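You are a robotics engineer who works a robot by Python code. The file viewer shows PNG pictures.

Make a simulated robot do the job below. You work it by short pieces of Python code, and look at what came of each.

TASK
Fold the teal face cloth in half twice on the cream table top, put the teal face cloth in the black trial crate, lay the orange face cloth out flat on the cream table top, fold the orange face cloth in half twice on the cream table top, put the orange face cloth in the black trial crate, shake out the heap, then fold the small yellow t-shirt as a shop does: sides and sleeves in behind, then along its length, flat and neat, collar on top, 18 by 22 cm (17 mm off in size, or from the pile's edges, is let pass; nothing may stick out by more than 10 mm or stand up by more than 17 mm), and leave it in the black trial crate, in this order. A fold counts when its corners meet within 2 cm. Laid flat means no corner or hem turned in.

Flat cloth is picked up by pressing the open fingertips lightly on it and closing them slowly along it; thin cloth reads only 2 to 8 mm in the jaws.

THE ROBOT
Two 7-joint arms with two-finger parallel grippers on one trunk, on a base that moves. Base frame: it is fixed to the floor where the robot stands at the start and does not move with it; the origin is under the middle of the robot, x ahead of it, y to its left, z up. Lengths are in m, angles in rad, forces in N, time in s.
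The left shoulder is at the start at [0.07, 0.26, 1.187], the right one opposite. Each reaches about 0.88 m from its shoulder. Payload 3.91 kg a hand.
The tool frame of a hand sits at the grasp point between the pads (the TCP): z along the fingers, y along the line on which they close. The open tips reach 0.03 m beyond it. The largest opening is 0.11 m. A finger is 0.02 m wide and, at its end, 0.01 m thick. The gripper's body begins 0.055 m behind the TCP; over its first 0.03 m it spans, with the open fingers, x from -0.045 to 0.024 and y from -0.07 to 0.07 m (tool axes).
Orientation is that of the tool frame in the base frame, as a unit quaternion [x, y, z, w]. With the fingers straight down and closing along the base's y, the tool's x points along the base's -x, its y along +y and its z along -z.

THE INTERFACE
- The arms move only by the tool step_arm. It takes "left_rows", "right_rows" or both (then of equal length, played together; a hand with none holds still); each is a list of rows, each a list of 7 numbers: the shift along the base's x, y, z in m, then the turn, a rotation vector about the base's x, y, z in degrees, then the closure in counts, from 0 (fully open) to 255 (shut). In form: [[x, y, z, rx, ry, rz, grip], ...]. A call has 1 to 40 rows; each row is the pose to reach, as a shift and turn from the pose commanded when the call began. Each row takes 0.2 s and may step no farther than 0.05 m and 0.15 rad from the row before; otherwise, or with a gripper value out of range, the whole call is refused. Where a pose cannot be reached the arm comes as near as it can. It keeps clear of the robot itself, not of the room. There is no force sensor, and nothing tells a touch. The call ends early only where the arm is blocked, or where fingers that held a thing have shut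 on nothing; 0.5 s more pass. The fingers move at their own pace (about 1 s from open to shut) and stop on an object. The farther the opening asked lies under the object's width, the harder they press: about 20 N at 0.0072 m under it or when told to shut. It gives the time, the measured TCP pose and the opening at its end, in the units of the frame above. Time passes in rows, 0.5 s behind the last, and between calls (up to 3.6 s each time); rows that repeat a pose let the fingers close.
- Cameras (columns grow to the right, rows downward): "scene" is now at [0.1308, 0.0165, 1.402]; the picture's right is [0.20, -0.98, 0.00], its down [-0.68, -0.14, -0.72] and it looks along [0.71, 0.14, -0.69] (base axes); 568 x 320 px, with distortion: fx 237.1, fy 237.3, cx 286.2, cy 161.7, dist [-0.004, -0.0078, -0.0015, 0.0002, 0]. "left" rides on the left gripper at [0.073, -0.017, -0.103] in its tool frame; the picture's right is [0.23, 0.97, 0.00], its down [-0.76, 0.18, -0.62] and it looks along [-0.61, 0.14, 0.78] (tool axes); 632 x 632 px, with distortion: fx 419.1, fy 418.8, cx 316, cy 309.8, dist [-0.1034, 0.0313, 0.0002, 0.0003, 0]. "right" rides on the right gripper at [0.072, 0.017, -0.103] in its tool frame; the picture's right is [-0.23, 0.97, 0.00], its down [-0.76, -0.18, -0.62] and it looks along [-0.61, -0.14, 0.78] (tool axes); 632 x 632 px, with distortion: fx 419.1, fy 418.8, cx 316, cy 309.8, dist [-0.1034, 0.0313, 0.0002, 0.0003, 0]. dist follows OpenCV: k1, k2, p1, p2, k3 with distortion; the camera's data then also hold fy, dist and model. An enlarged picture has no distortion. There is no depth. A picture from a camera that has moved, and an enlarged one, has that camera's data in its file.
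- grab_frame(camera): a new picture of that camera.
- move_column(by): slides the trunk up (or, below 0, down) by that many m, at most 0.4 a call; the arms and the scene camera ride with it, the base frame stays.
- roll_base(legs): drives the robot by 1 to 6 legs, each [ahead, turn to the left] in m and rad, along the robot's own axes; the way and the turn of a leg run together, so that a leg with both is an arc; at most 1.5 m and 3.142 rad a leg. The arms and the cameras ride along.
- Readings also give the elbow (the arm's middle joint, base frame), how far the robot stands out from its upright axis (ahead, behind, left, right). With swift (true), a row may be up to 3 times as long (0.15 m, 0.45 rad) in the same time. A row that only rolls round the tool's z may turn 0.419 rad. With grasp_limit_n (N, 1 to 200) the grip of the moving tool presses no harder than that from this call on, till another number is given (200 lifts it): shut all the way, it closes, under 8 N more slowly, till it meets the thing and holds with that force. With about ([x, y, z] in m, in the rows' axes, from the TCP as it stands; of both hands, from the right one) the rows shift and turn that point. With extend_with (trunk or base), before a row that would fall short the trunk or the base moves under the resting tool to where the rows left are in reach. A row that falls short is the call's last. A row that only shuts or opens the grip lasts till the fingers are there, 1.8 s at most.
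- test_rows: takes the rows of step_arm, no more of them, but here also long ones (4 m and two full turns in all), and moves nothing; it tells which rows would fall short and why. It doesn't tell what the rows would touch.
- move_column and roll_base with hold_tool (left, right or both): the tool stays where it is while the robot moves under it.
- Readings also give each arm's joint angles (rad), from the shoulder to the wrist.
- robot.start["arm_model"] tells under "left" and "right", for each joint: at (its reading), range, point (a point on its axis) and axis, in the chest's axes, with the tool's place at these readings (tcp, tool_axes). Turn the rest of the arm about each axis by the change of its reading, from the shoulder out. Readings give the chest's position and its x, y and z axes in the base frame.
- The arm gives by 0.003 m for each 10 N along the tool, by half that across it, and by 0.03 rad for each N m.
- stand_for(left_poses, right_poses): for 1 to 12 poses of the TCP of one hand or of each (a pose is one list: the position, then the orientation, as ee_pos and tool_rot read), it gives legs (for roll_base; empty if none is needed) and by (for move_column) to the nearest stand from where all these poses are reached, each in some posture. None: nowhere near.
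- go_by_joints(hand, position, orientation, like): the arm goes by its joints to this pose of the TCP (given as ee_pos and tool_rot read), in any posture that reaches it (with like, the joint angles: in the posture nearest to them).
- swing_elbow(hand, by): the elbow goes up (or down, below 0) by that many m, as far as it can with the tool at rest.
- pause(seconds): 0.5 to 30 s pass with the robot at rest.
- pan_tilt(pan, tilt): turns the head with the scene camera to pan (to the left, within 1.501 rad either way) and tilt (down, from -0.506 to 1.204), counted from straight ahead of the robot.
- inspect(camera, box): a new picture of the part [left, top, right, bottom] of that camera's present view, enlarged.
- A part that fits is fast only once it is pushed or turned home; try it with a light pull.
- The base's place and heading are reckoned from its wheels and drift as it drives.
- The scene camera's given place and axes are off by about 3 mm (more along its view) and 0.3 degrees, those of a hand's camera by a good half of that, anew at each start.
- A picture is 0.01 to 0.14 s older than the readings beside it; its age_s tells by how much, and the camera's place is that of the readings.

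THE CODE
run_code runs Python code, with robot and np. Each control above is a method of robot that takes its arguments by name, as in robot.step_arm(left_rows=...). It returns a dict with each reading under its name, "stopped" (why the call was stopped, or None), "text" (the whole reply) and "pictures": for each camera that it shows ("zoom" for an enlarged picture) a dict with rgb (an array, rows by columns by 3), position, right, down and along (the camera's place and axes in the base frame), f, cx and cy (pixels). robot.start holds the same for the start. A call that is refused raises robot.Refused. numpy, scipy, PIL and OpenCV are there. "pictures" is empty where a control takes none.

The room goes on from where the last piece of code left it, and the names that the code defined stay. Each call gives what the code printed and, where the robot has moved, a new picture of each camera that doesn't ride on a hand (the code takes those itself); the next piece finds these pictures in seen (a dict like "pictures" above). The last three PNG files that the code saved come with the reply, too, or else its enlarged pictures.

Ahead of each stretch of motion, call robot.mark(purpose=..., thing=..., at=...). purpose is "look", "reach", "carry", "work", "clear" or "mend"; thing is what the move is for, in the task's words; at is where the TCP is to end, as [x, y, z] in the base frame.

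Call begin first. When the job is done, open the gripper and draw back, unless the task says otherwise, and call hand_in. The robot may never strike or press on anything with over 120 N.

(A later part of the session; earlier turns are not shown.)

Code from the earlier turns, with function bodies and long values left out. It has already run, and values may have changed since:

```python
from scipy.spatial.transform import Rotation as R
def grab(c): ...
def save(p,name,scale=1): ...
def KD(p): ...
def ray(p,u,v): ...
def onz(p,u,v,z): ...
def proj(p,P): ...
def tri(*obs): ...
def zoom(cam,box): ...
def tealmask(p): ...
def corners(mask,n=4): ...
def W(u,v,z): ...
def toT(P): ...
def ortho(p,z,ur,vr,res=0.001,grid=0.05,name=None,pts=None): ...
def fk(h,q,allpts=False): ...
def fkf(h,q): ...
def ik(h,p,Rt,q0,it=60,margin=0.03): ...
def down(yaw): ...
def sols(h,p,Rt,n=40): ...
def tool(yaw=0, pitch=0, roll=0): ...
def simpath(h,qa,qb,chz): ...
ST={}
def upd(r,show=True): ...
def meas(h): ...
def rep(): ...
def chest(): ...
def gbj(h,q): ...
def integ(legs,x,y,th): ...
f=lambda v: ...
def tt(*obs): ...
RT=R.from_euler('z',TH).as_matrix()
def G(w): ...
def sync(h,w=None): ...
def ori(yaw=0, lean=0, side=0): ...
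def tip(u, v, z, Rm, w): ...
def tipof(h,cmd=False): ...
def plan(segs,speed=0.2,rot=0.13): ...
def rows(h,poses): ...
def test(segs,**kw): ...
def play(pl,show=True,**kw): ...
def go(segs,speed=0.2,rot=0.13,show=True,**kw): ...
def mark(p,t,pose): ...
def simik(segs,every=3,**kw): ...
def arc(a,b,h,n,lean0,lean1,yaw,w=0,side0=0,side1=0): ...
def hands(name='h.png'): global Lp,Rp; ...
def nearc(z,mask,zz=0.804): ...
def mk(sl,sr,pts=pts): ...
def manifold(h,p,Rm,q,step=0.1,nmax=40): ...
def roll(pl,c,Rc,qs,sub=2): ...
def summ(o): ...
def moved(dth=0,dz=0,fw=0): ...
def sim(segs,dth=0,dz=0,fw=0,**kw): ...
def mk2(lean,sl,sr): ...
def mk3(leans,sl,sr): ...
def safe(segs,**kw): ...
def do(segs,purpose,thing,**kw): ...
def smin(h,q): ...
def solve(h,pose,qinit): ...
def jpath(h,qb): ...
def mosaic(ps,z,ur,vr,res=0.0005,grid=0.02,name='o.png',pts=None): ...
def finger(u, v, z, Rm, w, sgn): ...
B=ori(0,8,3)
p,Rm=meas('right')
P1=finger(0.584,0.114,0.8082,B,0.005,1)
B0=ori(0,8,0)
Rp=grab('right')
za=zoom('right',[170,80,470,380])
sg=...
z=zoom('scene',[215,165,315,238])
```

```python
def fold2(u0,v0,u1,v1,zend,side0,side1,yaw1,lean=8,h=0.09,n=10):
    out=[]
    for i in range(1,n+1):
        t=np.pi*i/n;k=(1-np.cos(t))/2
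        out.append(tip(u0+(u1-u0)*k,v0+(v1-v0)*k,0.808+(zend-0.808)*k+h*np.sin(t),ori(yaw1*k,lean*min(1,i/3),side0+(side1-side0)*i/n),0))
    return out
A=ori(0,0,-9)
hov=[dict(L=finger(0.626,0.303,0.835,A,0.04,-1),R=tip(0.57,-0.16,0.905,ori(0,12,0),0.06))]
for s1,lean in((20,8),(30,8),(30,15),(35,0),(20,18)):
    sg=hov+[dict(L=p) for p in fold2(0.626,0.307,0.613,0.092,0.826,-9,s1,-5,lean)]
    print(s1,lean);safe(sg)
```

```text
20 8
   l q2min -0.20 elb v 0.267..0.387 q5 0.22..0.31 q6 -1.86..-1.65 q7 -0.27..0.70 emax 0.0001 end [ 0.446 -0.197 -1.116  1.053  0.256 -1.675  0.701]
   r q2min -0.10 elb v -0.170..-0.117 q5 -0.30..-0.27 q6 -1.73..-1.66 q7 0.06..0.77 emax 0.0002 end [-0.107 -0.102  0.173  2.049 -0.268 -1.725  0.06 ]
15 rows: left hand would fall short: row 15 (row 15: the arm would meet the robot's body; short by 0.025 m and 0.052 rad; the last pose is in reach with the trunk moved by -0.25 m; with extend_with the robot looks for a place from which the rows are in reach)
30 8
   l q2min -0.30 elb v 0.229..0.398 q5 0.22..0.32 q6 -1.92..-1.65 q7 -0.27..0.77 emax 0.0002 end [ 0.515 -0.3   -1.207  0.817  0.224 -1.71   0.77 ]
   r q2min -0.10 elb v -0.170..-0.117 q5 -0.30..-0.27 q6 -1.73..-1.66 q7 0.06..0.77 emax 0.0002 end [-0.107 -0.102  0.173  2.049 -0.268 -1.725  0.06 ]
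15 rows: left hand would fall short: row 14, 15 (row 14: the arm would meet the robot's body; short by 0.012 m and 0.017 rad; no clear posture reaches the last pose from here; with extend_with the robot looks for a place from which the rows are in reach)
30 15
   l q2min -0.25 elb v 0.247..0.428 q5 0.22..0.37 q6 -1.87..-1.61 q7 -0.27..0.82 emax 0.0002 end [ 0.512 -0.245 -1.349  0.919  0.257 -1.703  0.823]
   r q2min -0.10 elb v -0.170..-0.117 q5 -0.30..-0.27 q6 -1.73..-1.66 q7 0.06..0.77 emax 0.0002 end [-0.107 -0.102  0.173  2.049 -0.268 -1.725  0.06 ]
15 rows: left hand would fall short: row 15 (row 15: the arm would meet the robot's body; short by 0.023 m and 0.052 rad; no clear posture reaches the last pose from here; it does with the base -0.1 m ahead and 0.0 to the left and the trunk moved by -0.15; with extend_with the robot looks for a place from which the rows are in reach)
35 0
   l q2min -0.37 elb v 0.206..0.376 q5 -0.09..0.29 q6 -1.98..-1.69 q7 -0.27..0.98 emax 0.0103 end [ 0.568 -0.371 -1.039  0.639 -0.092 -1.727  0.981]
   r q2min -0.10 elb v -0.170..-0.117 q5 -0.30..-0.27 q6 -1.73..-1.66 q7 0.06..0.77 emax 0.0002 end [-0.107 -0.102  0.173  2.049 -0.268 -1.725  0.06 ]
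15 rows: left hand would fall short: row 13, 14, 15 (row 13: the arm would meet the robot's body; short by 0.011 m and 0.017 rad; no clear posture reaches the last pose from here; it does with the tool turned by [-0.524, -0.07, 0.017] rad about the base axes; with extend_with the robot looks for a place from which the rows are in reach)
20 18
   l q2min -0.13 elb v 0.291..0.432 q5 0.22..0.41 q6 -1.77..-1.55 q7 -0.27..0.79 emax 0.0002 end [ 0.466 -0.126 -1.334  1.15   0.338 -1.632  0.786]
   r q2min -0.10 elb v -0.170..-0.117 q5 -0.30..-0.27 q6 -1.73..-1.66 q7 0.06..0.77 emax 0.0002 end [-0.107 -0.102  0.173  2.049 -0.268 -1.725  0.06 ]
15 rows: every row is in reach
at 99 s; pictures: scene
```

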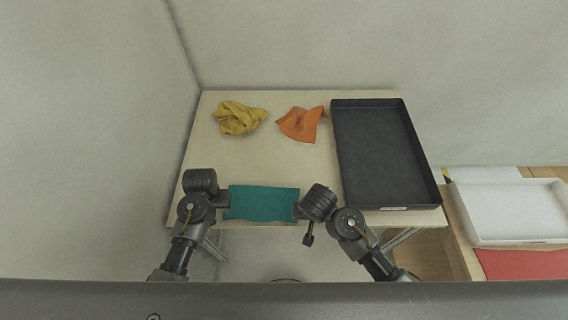

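```python
sg=hov+[dict(L=p) for p in fold2(0.626,0.307,0.613,0.092,0.826,-9,12,-5,8)]
if safe(sg):
    do(hov,'reach','teal face cloth')
    Lp=grab('left');save(Lp,'h.png');mosaic([Lp],0.806,(0.52,0.74),(0.20,0.42),res=0.0003,grid=0.01)
```

```text
l q2min -0.15 elb v 0.287..0.375 q5 0.22..0.30 q6 -1.82..-1.62 q7 -0.27..0.62 emax 0.0001 end [ 0.377 -0.146 -1.014  1.19   0.274 -1.617  0.621]
   r q2min -0.10 elb v -0.170..-0.117 q5 -0.30..-0.27 q6 -1.73..-1.66 q7 0.06..0.77 emax 0.0002 end [-0.107 -0.102  0.173  2.049 -0.268 -1.725  0.06 ]
15 rows: every row is in reach
   l q2min -0.12 elb v 0.325..0.365 q5 0.22..0.25 q6 -1.72..-1.69 q7 -0.27..-0.09 emax 0.0000 end [ 0.121 -0.124  0.074  1.564  0.218 -1.686 -0.266]
   r q2min -0.10 elb v -0.170..-0.117 q5 -0.30..-0.27 q6 -1.73..-1.66 q7 0.06..0.77 emax 0.0002 end [-0.107 -0.102  0.173  2.049 -0.268 -1.725  0.06 ]
5 rows: every row is in reach
l tcpT [0.6262, 0.3275, 0.8615] w 0.0409 elbT [0.318 0.325 1.05 ] q [0.122, -0.124, 0.075, 1.562, 0.216, -1.688, -0.26]
r tcpT [0.5628, -0.1594, 0.9344] w 0.0601 elbT [ 0.227 -0.115  1.042] q [-0.108, -0.108, 0.178, 2.051, -0.271, -1.723, 0.056]
t 100.2 base [0.1439, 0.1454, 0.198] chest [0.1442, 0.1424, 1.4194] out [0.5, 0.28, 0.32, 0.32]
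l tip [0.6261, 0.3228, 0.8319] err [ 0.1  0.  -0. ]
r tip [0.5691, -0.1594, 0.9051] err [-0.9  0.6  0.1]
at 100 s; pictures: scene, h.png, o.png
```

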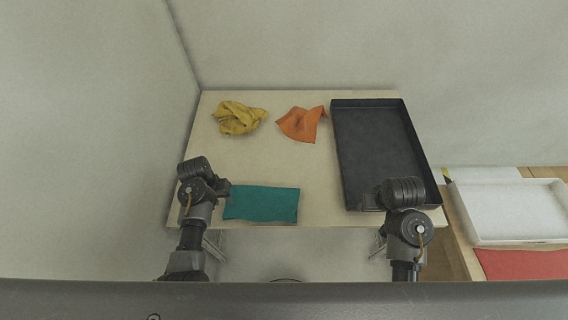

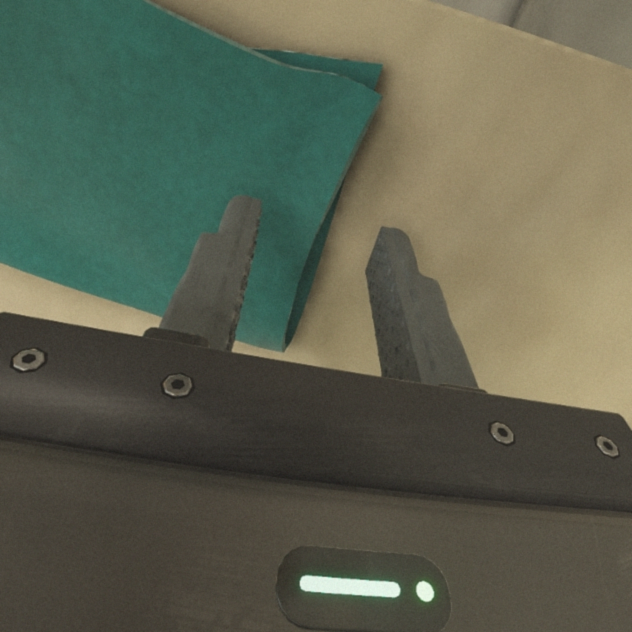

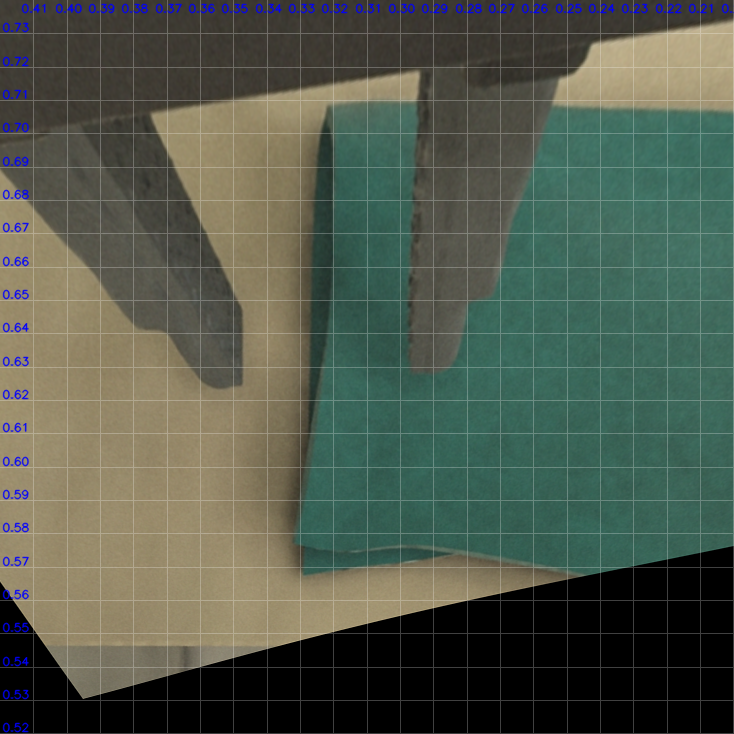

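```python
def edgepinch(h,u,v,yaw,sgn,zin,zout,w0=0.036,wtilt=0.022,lean=0,wend=0.008):
    # the finger on the tool's sgn*y side pins at (u,v); the other sweeps at height zout
    def O_(w):
        a=np.degrees(np.arcsin(np.clip((zin-zout)/max(w,wtilt),-0.5,0.5)))
        return ori(yaw)@R.from_euler('y',lean,degrees=True).as_matrix().T@R.from_euler('x',-sgn*a,degrees=True).as_matrix()
    ws=np.arange(w0,wend-1e-6,-0.007).tolist()
    ps=[finger(u,v,zin-0.001,O_(w),w,sgn) for w in ws]
    last=finger(u,v,zin-0.001,O_(wend),wend,sgn);last[2]=0
    return ps+[last]
ps=edgepinch('left',0.626,0.299,0,-1,0.8071,0.8014)
for p in ps: print(toT(p[0]+0.03*p[1][:,2]-p[2]/2*p[1][:,1]).round(4).tolist(),toT(p[0]+0.03*p[1][:,2]+p[2]/2*p[1][:,1]).round(4).tolist())
print(toT((ori(0)@R.from_euler('y',10,degrees=True).as_matrix().T)[:,2]))
```

```text
[0.626, 0.299, 0.8061] [0.626, 0.3345, 0.8004]
[0.626, 0.299, 0.8061] [0.626, 0.3274, 0.8004]
[0.626, 0.299, 0.8061] [0.626, 0.3202, 0.8004]
[0.626, 0.299, 0.8061] [0.626, 0.3135, 0.8022]
[0.626, 0.299, 0.8061] [0.626, 0.3067, 0.804]
[0.626, 0.3029, 0.8051] [0.626, 0.3029, 0.8051]
[ 0.174 -0.    -0.985]
at 100 s; pictures: none, as the robot has not moved
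```

```python
sg=[dict(L=ps[0],v=0.06)]+[dict(L=p,rot=0.14) for p in ps[1:]]+[dict(L=ps[-1],n=2),dict(L=tip(0.626,0.299,0.835,ori(0,2,-10),0),v=0.07)]
do(sg,'work','teal face cloth')
Lp=grab('left');za=zoom('left',[170,60,470,360]);save(np.hstack([Lp['rgb'],za['rgb']]),'h.png')
z=zoom('scene',[215,165,315,238]);mosaic([z],0.806,(0.52,0.74),(0.02,0.40))
```

```text
l q2min -0.22 elb v 0.293..0.322 q5 0.16..0.22 q6 -1.65..-1.59 q7 -0.38..-0.24 emax 0.0003 end [ 0.1   -0.153  0.047  1.59   0.217 -1.655 -0.239]
13 rows: left hand would fall short: row 13 (row 13: the arm would meet the robot's body; short by 0.01 m and 0.035 rad; another posture of the arm reaches the last pose; with extend_with the robot looks for a place from which the rows are in reach)
NOT MOVED
at 100 s; pictures: scene, h.png, o.png
```

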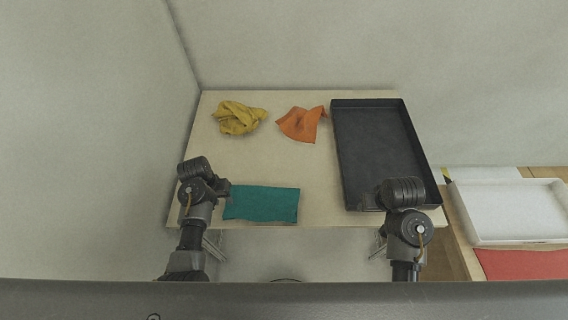

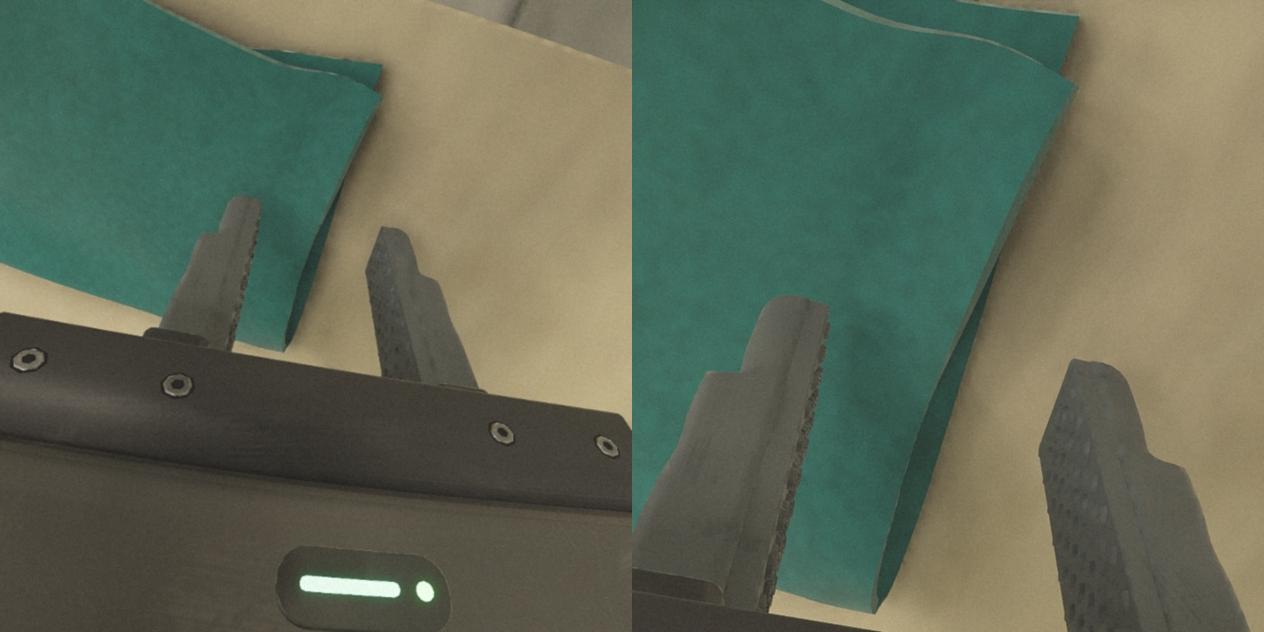

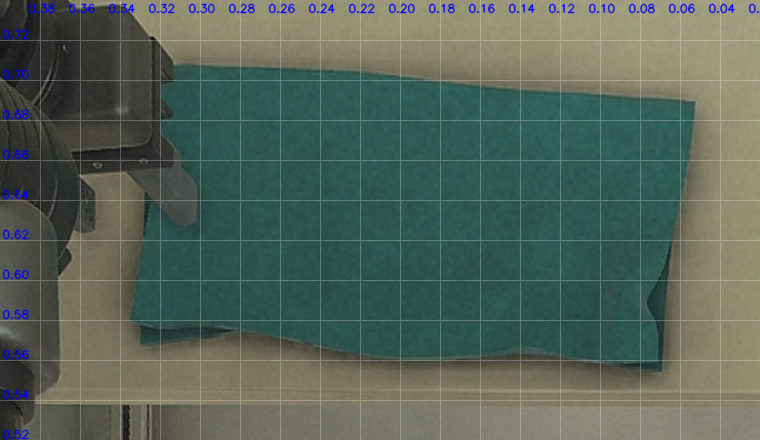

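```python
ps=edgepinch('left',0.626,0.297,0,-1,0.8071,0.8008,w0=0.037,wtilt=0.036)
sg=[dict(L=ps[0],v=0.06)]+[dict(L=p,rot=0.14) for p in ps[1:]]+[dict(L=ps[-1],n=2),dict(L=tip(0.626,0.296,0.835,ori(0,3,-4),0),v=0.07)]
do(sg,'work','teal face cloth')
Lp=grab('left');za=zoom('left',[170,60,470,360]);save(np.hstack([Lp['rgb'],za['rgb']]),'h.png')
z=zoom('scene',[215,165,315,238]);mosaic([z],0.806,(0.52,0.74),(0.02,0.40))
```

```text
l q2min -0.16 elb v 0.310..0.343 q5 0.20..0.28 q6 -1.65..-1.59 q7 -0.29..-0.11 emax 0.0003 end [ 0.093 -0.057 -0.16   1.598  0.284 -1.638 -0.109]
13 rows: every row is in reach
l tcpT [0.624, 0.2977, 0.8647] w 0.005 elbT [0.306 0.343 1.046] q [0.089, -0.056, -0.162, 1.602, 0.278, -1.637, -0.101]
r tcpT [0.5634, -0.1592, 0.9344] w 0.0601 elbT [ 0.227 -0.115  1.042] q [-0.108, -0.106, 0.176, 2.051, -0.272, -1.723, 0.059]
t 108.4 base [0.1439, 0.1454, 0.198] chest [0.1447, 0.1425, 1.4194] out [0.49, 0.28, 0.32, 0.32]
l tip [0.6256, 0.2957, 0.8348] err [-0.4 -0.3 -0.2]
at 108 s; pictures: scene, h.png, o.png
```

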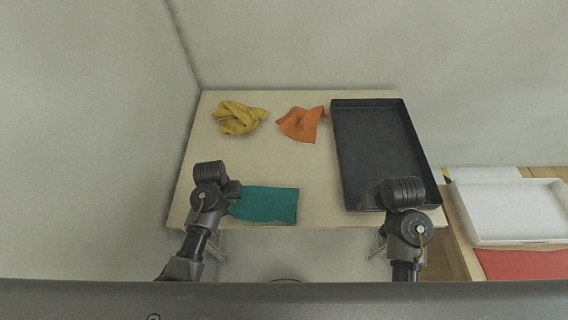

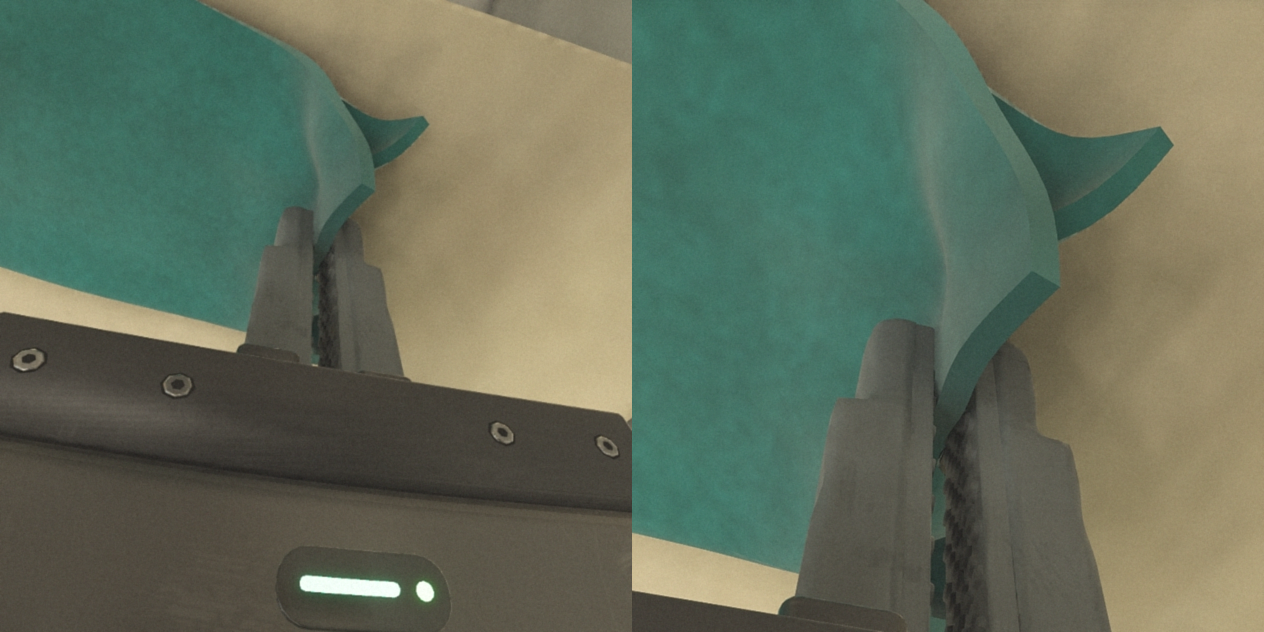

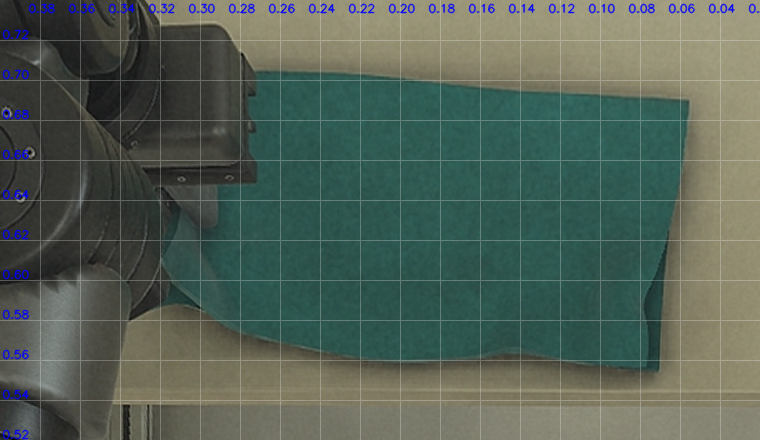

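```python
P=fold2(0.626,0.299,0.6135,0.092,0.824,-4,12,-5,8,h=0.092,n=12)
sg=[dict(L=p) for p in P[1:-1]]
do(sg,'work','teal face cloth',speed=0.15)
hands();z=zoom('scene',[215,165,315,238]);mosaic([z],0.812,(0.52,0.74),(0.02,0.40))
```

```text
l q2min -0.12 elb v 0.298..0.386 q5 0.31..0.34 q6 -1.84..-1.67 q7 0.00..0.58 emax 0.0001 end [ 0.373 -0.119 -1.006  1.293  0.307 -1.679  0.584]
10 rows: every row is in reach
l tcpT [0.6094, 0.0903, 0.8762] w 0.005 elbT [0.392 0.298 1.078] q [0.37, -0.117, -0.998, 1.297, 0.29, -1.676, 0.595]
r tcpT [0.5632, -0.1594, 0.9343] w 0.0601 elbT [ 0.227 -0.115  1.042] q [-0.108, -0.106, 0.176, 2.051, -0.272, -1.723, 0.059]
t 110.9 base [0.1439, 0.1454, 0.198] chest [0.1447, 0.1424, 1.4194] out [0.48, 0.28, 0.32, 0.32]
l tip [0.6136, 0.0957, 0.847] err [-0.2  0.2 -0.6]
at 111 s; pictures: scene, h.png, o.png
```

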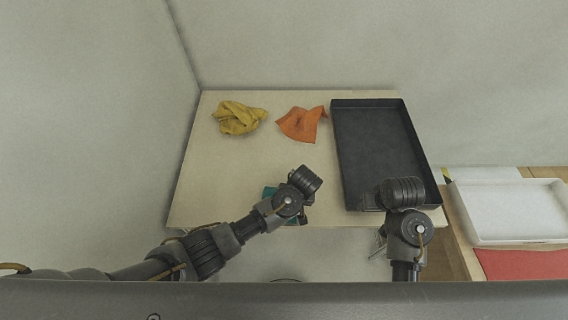

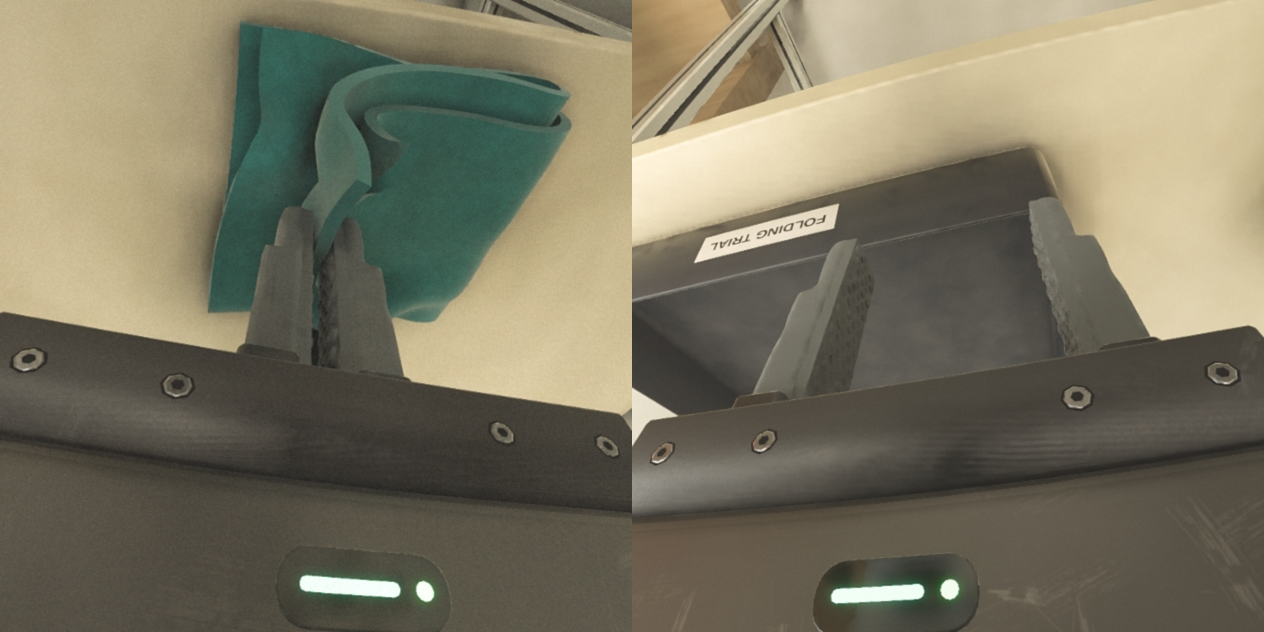

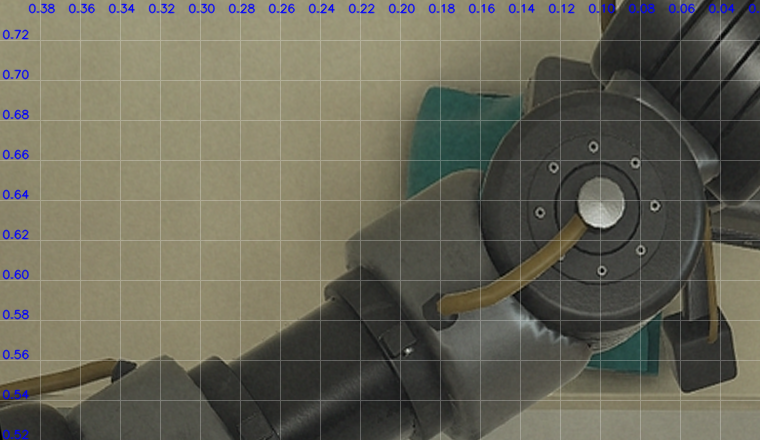

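```python
E=ori(-5,12,15)
sg=[dict(L=tip(0.613,0.094,0.824,E,0),v=0.08),dict(L=tip(0.613,0.090,0.826,E,0.025),n=3)]
do(sg,'work','teal face cloth')
Lp=grab('left');za=zoom('left',[170,0,600,430]);save(np.hstack([Lp['rgb'],za['rgb']]),'h.png')
```

```text
l q2min -0.14 elb v 0.289..0.296 q5 0.30..0.31 q6 -1.65..-1.61 q7 0.64..0.68 emax 0.0000 end [ 0.411 -0.135 -1.143  1.175  0.312 -1.616  0.682]
5 rows: every row is in reach
l tcpT [0.6068, 0.0821, 0.8538] w 0.0254 elbT [0.402 0.289 1.085] q [0.412, -0.136, -1.148, 1.171, 0.316, -1.614, 0.688]
r tcpT [0.5632, -0.1594, 0.9343] w 0.0601 elbT [ 0.227 -0.115  1.042] q [-0.108, -0.106, 0.176, 2.051, -0.272, -1.723, 0.059]
t 112.3 base [0.1439, 0.1454, 0.198] chest [0.1446, 0.1424, 1.4194] out [0.47, 0.28, 0.32, 0.32]
l tip [0.6131, 0.0898, 0.8255] err [ 0.1 -0.2 -0.5]
at 112 s; pictures: scene, h.png
```

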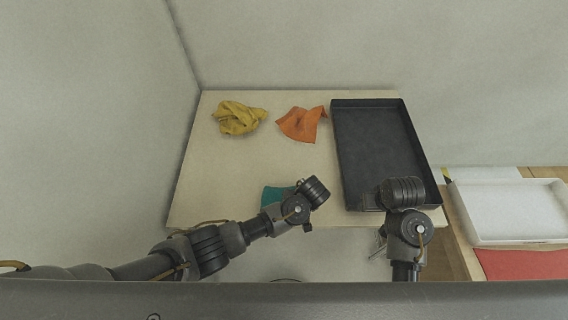

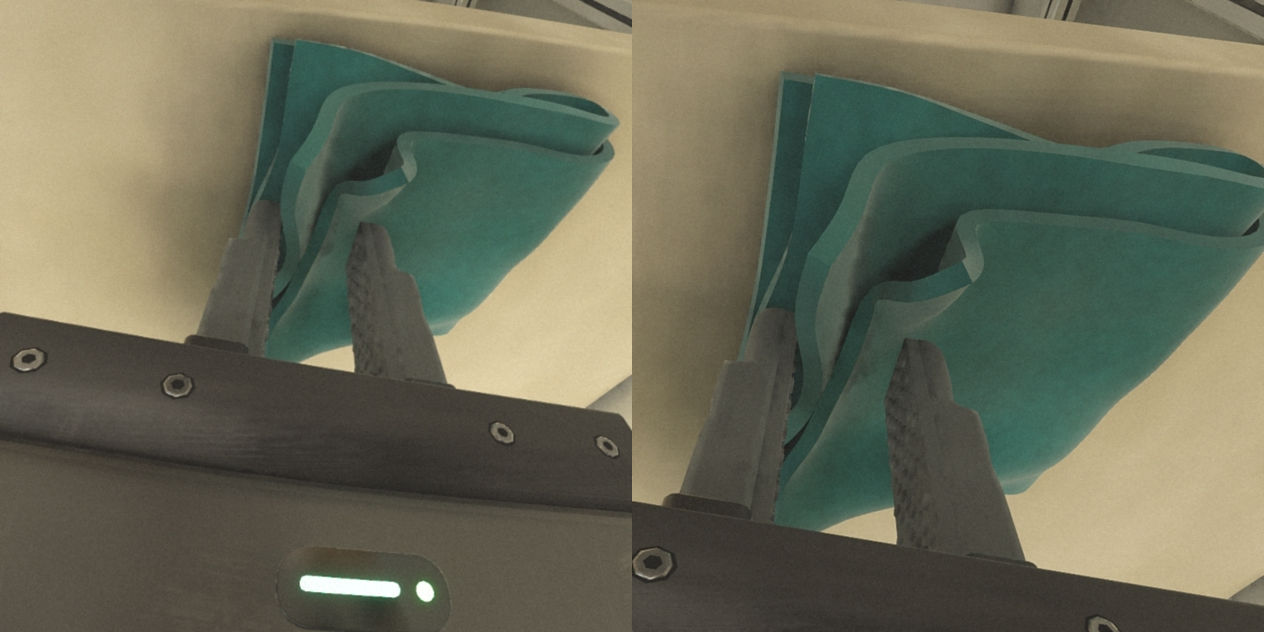

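```python
E=ori(-5,10,5)
sg=[dict(L=finger(0.613,0.102,0.829,E,0.065,1),n=4)]
do(sg,'clear','teal face cloth')
Lp=grab('left');za=zoom('left',[170,0,600,430]);save(np.hstack([Lp['rgb'],za['rgb']]),'h.png')
```

```text
l q2min -0.15 elb v 0.287..0.290 q5 0.27..0.31 q6 -1.59..-1.52 q7 0.60..0.66 emax 0.0000 end [ 0.322 -0.149 -0.961  1.247  0.272 -1.523  0.602]
4 rows: every row is in reach
l tcpT [0.6049, 0.0674, 0.8548] w 0.0654 elbT [0.386 0.298 1.075] q [0.346, -0.122, -0.915, 1.258, -0.145, -1.524, 0.969]
r tcpT [0.5635, -0.1591, 0.9342] w 0.0601 elbT [ 0.227 -0.115  1.042] q [-0.108, -0.106, 0.175, 2.049, -0.272, -1.721, 0.061]
t 114.5 base [0.1439, 0.1454, 0.198] chest [0.1447, 0.1425, 1.4195] out [0.47, 0.28, 0.32, 0.32]
l tip [0.6102, 0.0699, 0.8254] err [ 0.   0.2 -0.3]
at 114 s; pictures: scene, h.png
```

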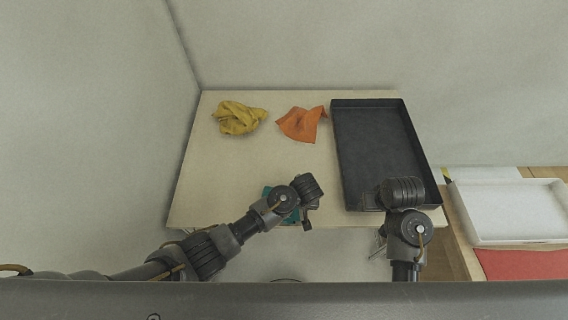

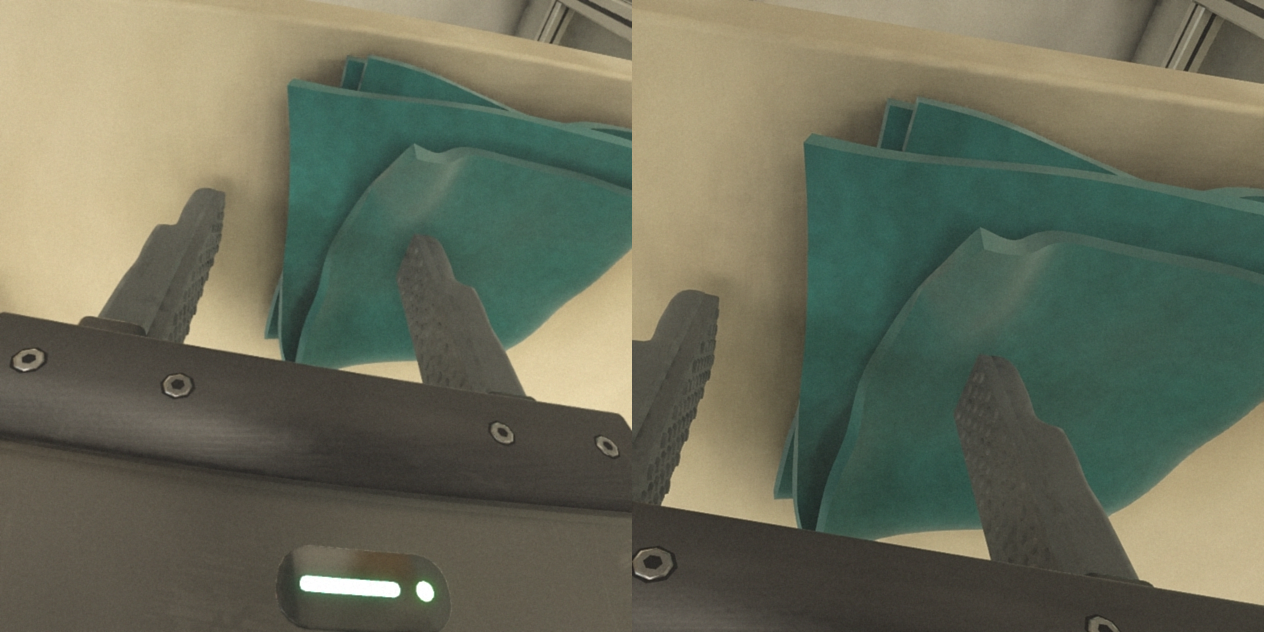

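```python
La=Lp;Za=za
sg=[dict(L=tip(0.608,0.085,0.86,ori(-5,14,3),0.065),v=0.12),dict(L=tip(0.58,0.27,0.875,ori(0,10,0),0.05))]
do(sg,'clear','teal face cloth')
Lp=grab('left');z=zoom('scene',[255,178,315,232]);mosaic([z],0.812,(0.52,0.74),(0.02,0.24),res=0.0003,grid=0.01);save(z,'z.png',1.5);save(Lp,'h.png')
```

```text
l q2min -0.08 elb v 0.313..0.383 q5 -0.23..-0.15 q6 -1.68..-1.56 q7 0.53..0.98 emax 0.0002 end [-0.044  0.041 -0.284  1.894 -0.233 -1.676  0.526]
7 rows: every row is in reach
l tcpT [0.5743, 0.2699, 0.904] w 0.0496 elbT [0.256 0.379 1.04 ] q [-0.044, 0.049, -0.298, 1.894, -0.201, -1.676, 0.515]
r tcpT [0.5633, -0.1591, 0.9342] w 0.0601 elbT [ 0.227 -0.115  1.042] q [-0.108, -0.106, 0.175, 2.051, -0.272, -1.721, 0.061]
t 116.3 base [0.1439, 0.1454, 0.198] chest [0.1446, 0.1424, 1.4195] out [0.44, 0.28, 0.33, 0.32]
l tip [0.5795, 0.2699, 0.8745] err [-0.5 -0.1 -0.5]
at 116 s; pictures: scene, o.png, z.png, h.png
```

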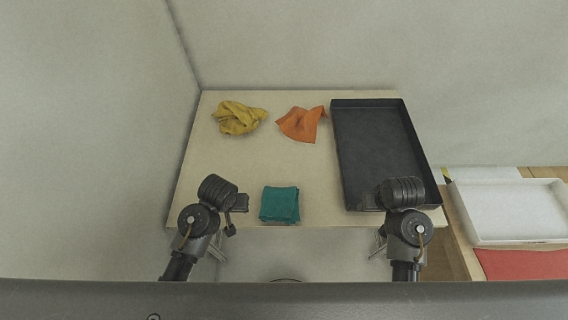

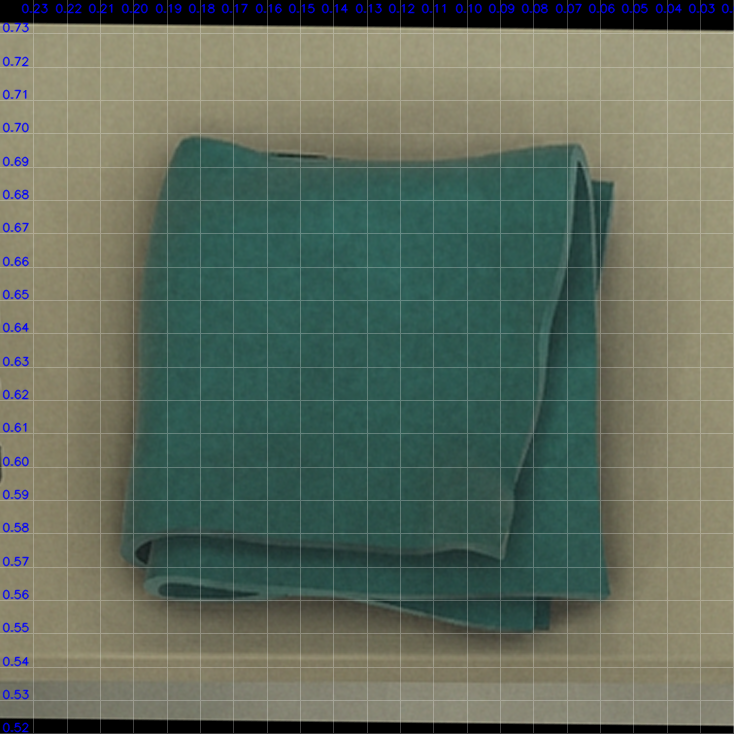

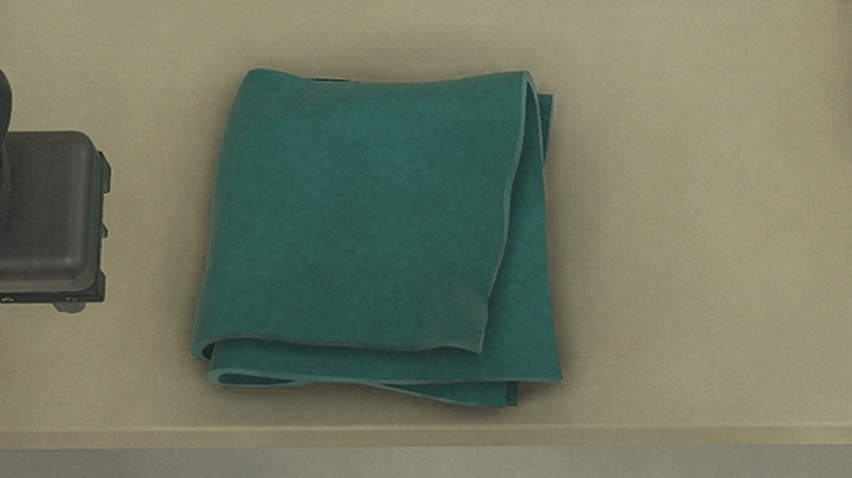

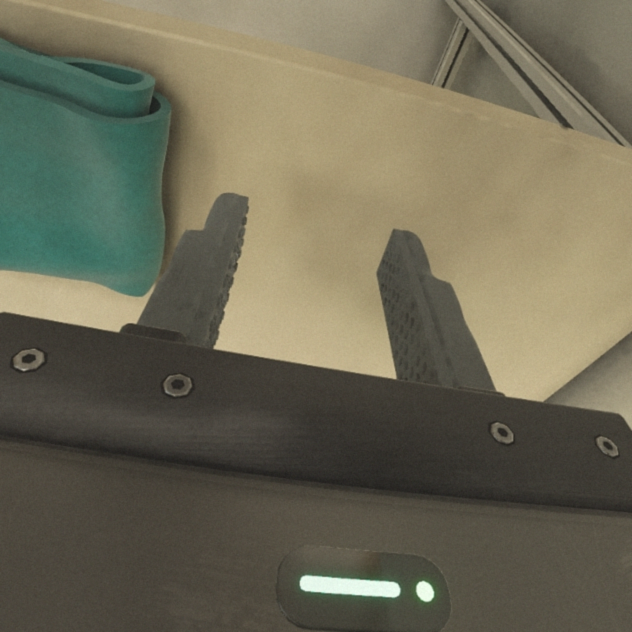

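```python
Zs=z
for nm,a,b in (('L1',(518,404),(886-632,103)),('L2',(504,404),(917-632,100)),('L3',(562,378),(806-632,142)),('L4',(480,347),(982-632,250))):
    print(nm,tt((Zs,a[0]/1.5,a[1]/1.5),(Za,*b)))
za=zoom('left',[0,0,220,220]);save(za,'za.png')
print('outer loop top',tt((Zs,200/1.5,340/1.5),(Lp,165,115)),'inner',tt((Zs,215/1.5,372/1.5),(Lp,148,85)))
```

```text
L1 (array([0.555, 0.074, 0.801]), array([0., 0.]))
L2 (array([0.553, 0.08 , 0.807]), array([0.001, 0.001]))
L3 (array([0.562, 0.057, 0.81 ]), array([0., 0.]))
L4 (array([0.564, 0.09 , 0.845]), array([0.001, 0.001]))
outer loop top (array([0.577, 0.2  , 0.813]), array([0.001, 0.001])) inner (array([0.564, 0.193, 0.815]), array([0.001, 0.001]))
at 116 s; pictures: za.png
```

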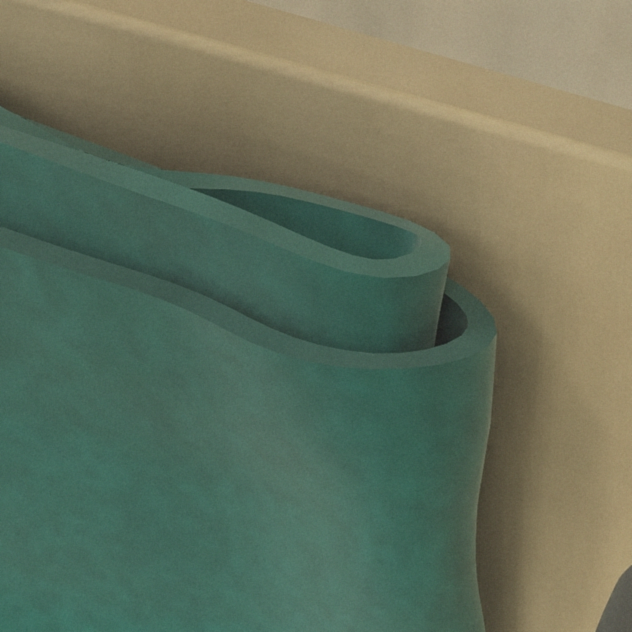

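```python
def O2(yaw,lean,tilt):  # lean about the closing axis, tilt about the tool's x (>0: tool +y side is higher)
    return ori(yaw)@R.from_euler('y',-lean,degrees=True).as_matrix().T.T@R.from_euler('x',-tilt,degrees=True).as_matrix()
def O2(yaw,lean,tilt):
    return RT@R.from_euler('z',yaw,degrees=True).as_matrix()@R.from_euler('y',-lean,degrees=True).as_matrix()@R.from_euler('x',tilt,degrees=True).as_matrix()@np.diag([-1.,1,-1])
C=O2(0,12,12);print(toT(C[:,1]),toT(C[:,2]))
sg=[dict(R=finger(0.578,0.07,0.895,O2(0,12,4),0.05,1)),dict(R=finger(0.579,0.125,0.865,C,0.05,1),L=tip(0.58,0.32,0.88,ori(0,10,0),0.05)),dict(R=finger(0.579,0.125,0.822,C,0.07,1),v=0.1),dict(R=finger(0.579,0.098,0.820,C,0.05,1),v=0.05),dict(R=finger(0.579,0.098,0.815,C,0.05,1))]
simik(sg,every=2);safe(sg)
```

```text
[-0.043  0.978  0.203] [ 0.203  0.208 -0.957]
l 1 q [-0.043  0.046 -0.295  1.894 -0.203 -1.675  0.508] elb [ 0.083  0.268 -0.379] elbT v 0.378 e 0.0000
l 3 q [-0.043  0.046 -0.295  1.894 -0.203 -1.675  0.508] elb [ 0.083  0.268 -0.379] elbT v 0.378 e 0.0000
l 5 q [-0.043  0.046 -0.295  1.894 -0.203 -1.675  0.508] elb [ 0.083  0.268 -0.379] elbT v 0.378 e 0.0000
l 7 q [-0.068  0.028 -0.198  1.92  -0.209 -1.679  0.414] elb [ 0.075  0.264 -0.38 ] elbT v 0.374 e 0.0001
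l 9 q [-0.085  0.003 -0.097  1.94  -0.212 -1.684  0.314] elb [ 0.068  0.258 -0.38 ] elbT v 0.368 e 0.0001
l 11 q [-0.085  0.003 -0.097  1.94  -0.212 -1.684  0.314] elb [ 0.068  0.258 -0.38 ] elbT v 0.368 e 0.0001
l 13 q [-0.085  0.003 -0.097  1.94  -0.212 -1.684  0.314] elb [ 0.068  0.258 -0.38 ] elbT v 0.368 e 0.0001
l 14 q [-0.085  0.003 -0.097  1.94  -0.212 -1.684  0.314] elb [ 0.068  0.258 -0.38 ] elbT v 0.368 e 0.0001
r 1 q [-0.112 -0.078  0.058  2.037 -0.29  -1.718  0.198] elb [ 0.058 -0.232 -0.378] elbT v -0.123 e 0.0001
r 3 q [-0.083 -0.029 -0.174  1.988 -0.313 -1.706  0.46 ] elb [ 0.069 -0.244 -0.379] elbT v -0.134 e 0.0001
r 5 q [-0.012 -0.008 -0.393  1.905 -0.314 -1.687  0.685] elb [ 0.094 -0.245 -0.379] elbT v -0.136 e 0.0000
r 7 q [ 0.025 -0.046 -0.492  1.778 -0.306 -1.572  0.771] elb [ 0.107 -0.228 -0.376] elbT v -0.119 e 0.0000
r 9 q [ 0.023 -0.064 -0.492  1.656 -0.303 -1.419  0.762] elb [ 0.106 -0.221 -0.376] elbT v -0.112 e 0.0000
r 11 q [ 0.031 -0.035 -0.51   1.569 -0.286 -1.321  0.766] elb [ 0.109 -0.232 -0.377] elbT v -0.123 e 0.0000
r 13 q [ 0.007 -0.031 -0.448  1.596 -0.327 -1.327  0.743] elb [ 0.1   -0.235 -0.378] elbT v -0.126 e 0.0000
r 14 q [ 0.01  -0.026 -0.455  1.58  -0.321 -1.31   0.744] elb [ 0.101 -0.237 -0.378] elbT v -0.127 e 0.0001
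   l q2min 0.00 elb v 0.368..0.378 q5 -0.21..-0.20 q6 -1.68..-1.68 q7 0.31..0.51 emax 0.0001 end [-0.085  0.003 -0.097  1.94  -0.212 -1.684  0.314]
   r q2min -0.08 elb v -0.136..-0.106 q5 -0.33..-0.29 q6 -1.72..-1.31 q7 0.20..0.78 emax 0.0003 end [ 0.01  -0.026 -0.455  1.58  -0.321 -1.31   0.744]
14 rows: every row is in reach
at 116 s; pictures: scene
```

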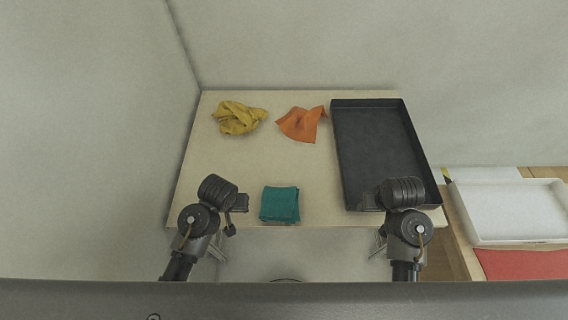

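```python
sg=[dict(R=finger(0.578,0.07,0.895,O2(0,12,4),0.07,1)),dict(R=finger(0.579,0.125,0.868,C,0.08,1),L=tip(0.58,0.32,0.88,ori(0,10,0),0.05)),dict(R=finger(0.579,0.125,0.824,C,0.08,1),v=0.1),dict(R=finger(0.579,0.098,0.821,C,0.052,1),n=4),dict(R=finger(0.579,0.098,0.8155,C,0.052,1))]
do(sg,'mend','teal face cloth')
Rp=grab('right');za=zoom('right',[170,80,470,380]);save(np.hstack([Rp['rgb'],za['rgb']]),'h.png')
def tips(h):
    p,Rm=meas(h);w=ST[h+'_gripper_width']
    print('+y finger',toT(p+0.03*Rm[:,2]+w/2*Rm[:,1]).round(4).tolist(),'-y finger',toT(p+0.03*Rm[:,2]-w/2*Rm[:,1]).round(4).tolist())
tips('right')
```

```text
l q2min 0.00 elb v 0.368..0.378 q5 -0.21..-0.20 q6 -1.68..-1.68 q7 0.31..0.51 emax 0.0001 end [-0.085  0.003 -0.097  1.94  -0.212 -1.684  0.314]
   r q2min -0.09 elb v -0.136..-0.105 q5 -0.31..-0.28 q6 -1.72..-1.31 q7 0.22..0.75 emax 0.0001 end [ 0.004 -0.032 -0.447  1.583 -0.301 -1.313  0.715]
15 rows: every row is in reach
l tcpT [0.5746, 0.3201, 0.9095] w 0.0496 elbT [0.24  0.368 1.04 ] q [-0.086, 0.003, -0.099, 1.941, -0.204, -1.684, 0.312]
r tcpT [0.5741, 0.067, 0.8396] w 0.0521 elbT [ 0.268 -0.127  1.042] q [0.007, -0.026, -0.457, 1.587, -0.305, -1.309, 0.733]
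t 119.8 base [0.1439, 0.1454, 0.198] chest [0.1447, 0.1424, 1.4195] out [0.44, 0.28, 0.32, 0.32]
l tip [0.5799, 0.3201, 0.88] err [-0.1  0.1 -0. ]
r tip [0.5803, 0.0733, 0.8109] err [0.2 0.7 0.7]
+y finger [0.5793, 0.0988, 0.8163] -y finger [0.5814, 0.0478, 0.8056]
at 120 s; pictures: scene, h.png
```

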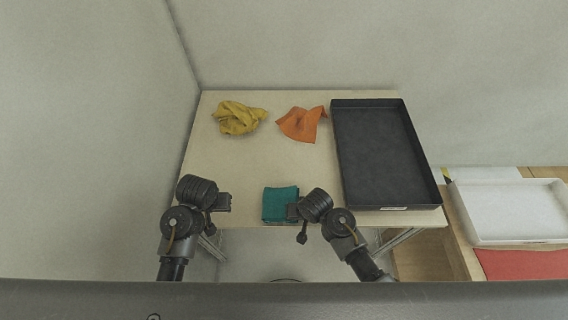

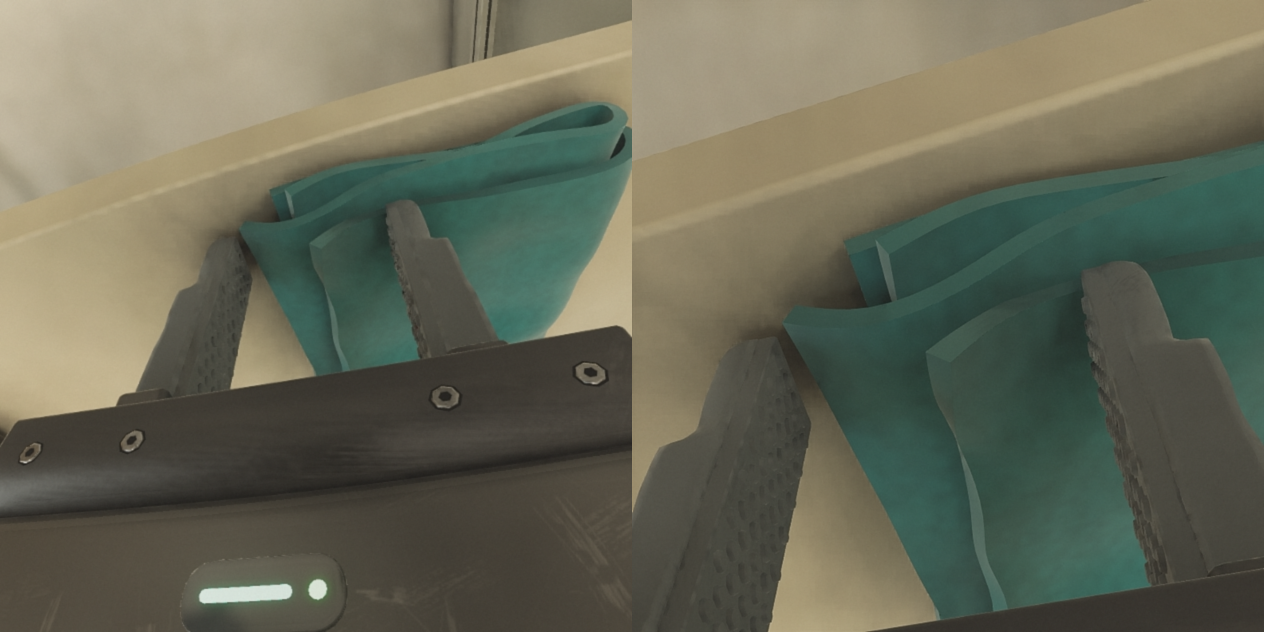

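```python
for nm,uv,zz in(('L1',(272,190),.803),('L2',(286,190),.808),('L3',(240,226),.812),('L4',(311,244),.825)): print(nm,toT(onz(Rp,*uv,zz)))
ps=[finger(0.579,0.098,0.8155,O2(0,12,t),w,1) for w,t in((0.044,12),(0.036,11),(0.028,7),(0.02,4),(0.011,4))]
last=finger(0.579,0.098,0.8155,O2(0,12,4),0.007,1);last[2]=0
sg=[dict(R=p) for p in ps]+[dict(R=last,n=3),dict(R=tip(0.579,0.10,0.842,O2(0,12,4),0),v=0.07)]
do(sg,'mend','teal face cloth')
Rp=grab('right');za=zoom('right',[170,80,470,380]);save(np.hstack([Rp['rgb'],za['rgb']]),'h.png')
```

```text
L1 [0.56  0.064 0.803]
L2 [0.559 0.068 0.808]
L3 [0.564 0.05  0.812]
L4 [0.569 0.07  0.825]
   r q2min -0.03 elb v -0.141..-0.125 q5 -0.30..-0.11 q6 -1.50..-1.31 q7 0.73..0.86 emax 0.0003 end [ 0.135  0.009 -0.759  1.611 -0.111 -1.501  0.859]
10 rows: every row is in reach
l tcpT [0.5746, 0.3202, 0.9095] w 0.0496 elbT [0.24  0.368 1.04 ] q [-0.086, 0.003, -0.098, 1.943, -0.204, -1.684, 0.312]
r tcpT [0.5724, 0.099, 0.8715] w 0.0099 elbT [ 0.313 -0.133  1.048] q [0.14, 0.009, -0.77, 1.607, -0.096, -1.508, 0.86]
t 123.3 base [0.1439, 0.1454, 0.198] chest [0.1446, 0.1426, 1.4195] out [0.44, 0.28, 0.32, 0.33]
r tip [0.5786, 0.1009, 0.8422] err [-0.4  0.9  0.2]
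at 123 s; pictures: scene, h.png
```

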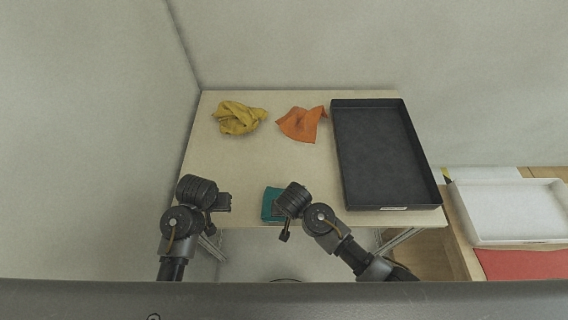

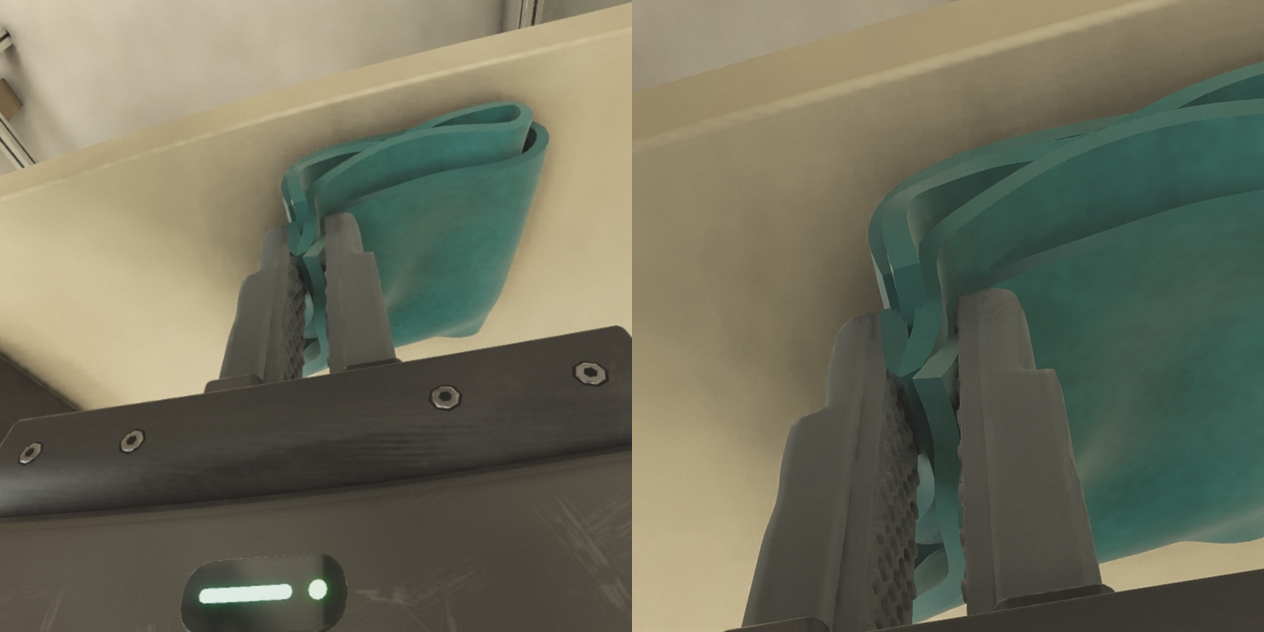

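```python
sg=[dict(R=tip(0.581,0.098,0.818,O2(0,12,4),0),v=0.07),dict(R=finger(0.581,0.101,0.8185,O2(0,12,4),0.06,1),n=6),dict(R=finger(0.579,0.097,0.85,O2(0,12,2),0.06,1),v=0.1),dict(R=tip(0.565,0.01,0.865,O2(0,14,0),0.06))]
do(sg,'mend','teal face cloth')
Rp=grab('right');za=zoom('right',[330,60,630,360]);save(np.hstack([Rp['rgb'],za['rgb']]),'h.png')
z=zoom('scene',[255,178,315,232]);mosaic([z],0.812,(0.52,0.74),(0.02,0.24),res=0.0003,grid=0.01)
```

```text
r q2min 0.01 elb v -0.191..-0.134 q5 -0.13..-0.10 q6 -1.60..-1.42 q7 0.81..0.86 emax 0.0003 end [ 0.04   0.156 -0.664  1.853 -0.135 -1.595  0.806]
12 rows: every row is in reach
l tcpT [0.5746, 0.3201, 0.9095] w 0.0496 elbT [0.24  0.368 1.04 ] q [-0.087, 0.003, -0.099, 1.941, -0.204, -1.684, 0.312]
r tcpT [0.5574, 0.0112, 0.8945] w 0.0601 elbT [ 0.279 -0.193  1.045] q [0.044, 0.164, -0.682, 1.855, -0.117, -1.592, 0.805]
t 126.1 base [0.1439, 0.1454, 0.198] chest [0.1447, 0.1425, 1.4195] out [0.44, 0.28, 0.32, 0.37]
r tip [0.5648, 0.0112, 0.8654] err [-0.2  1.2  0.4]
at 126 s; pictures: scene, h.png, o.png
```

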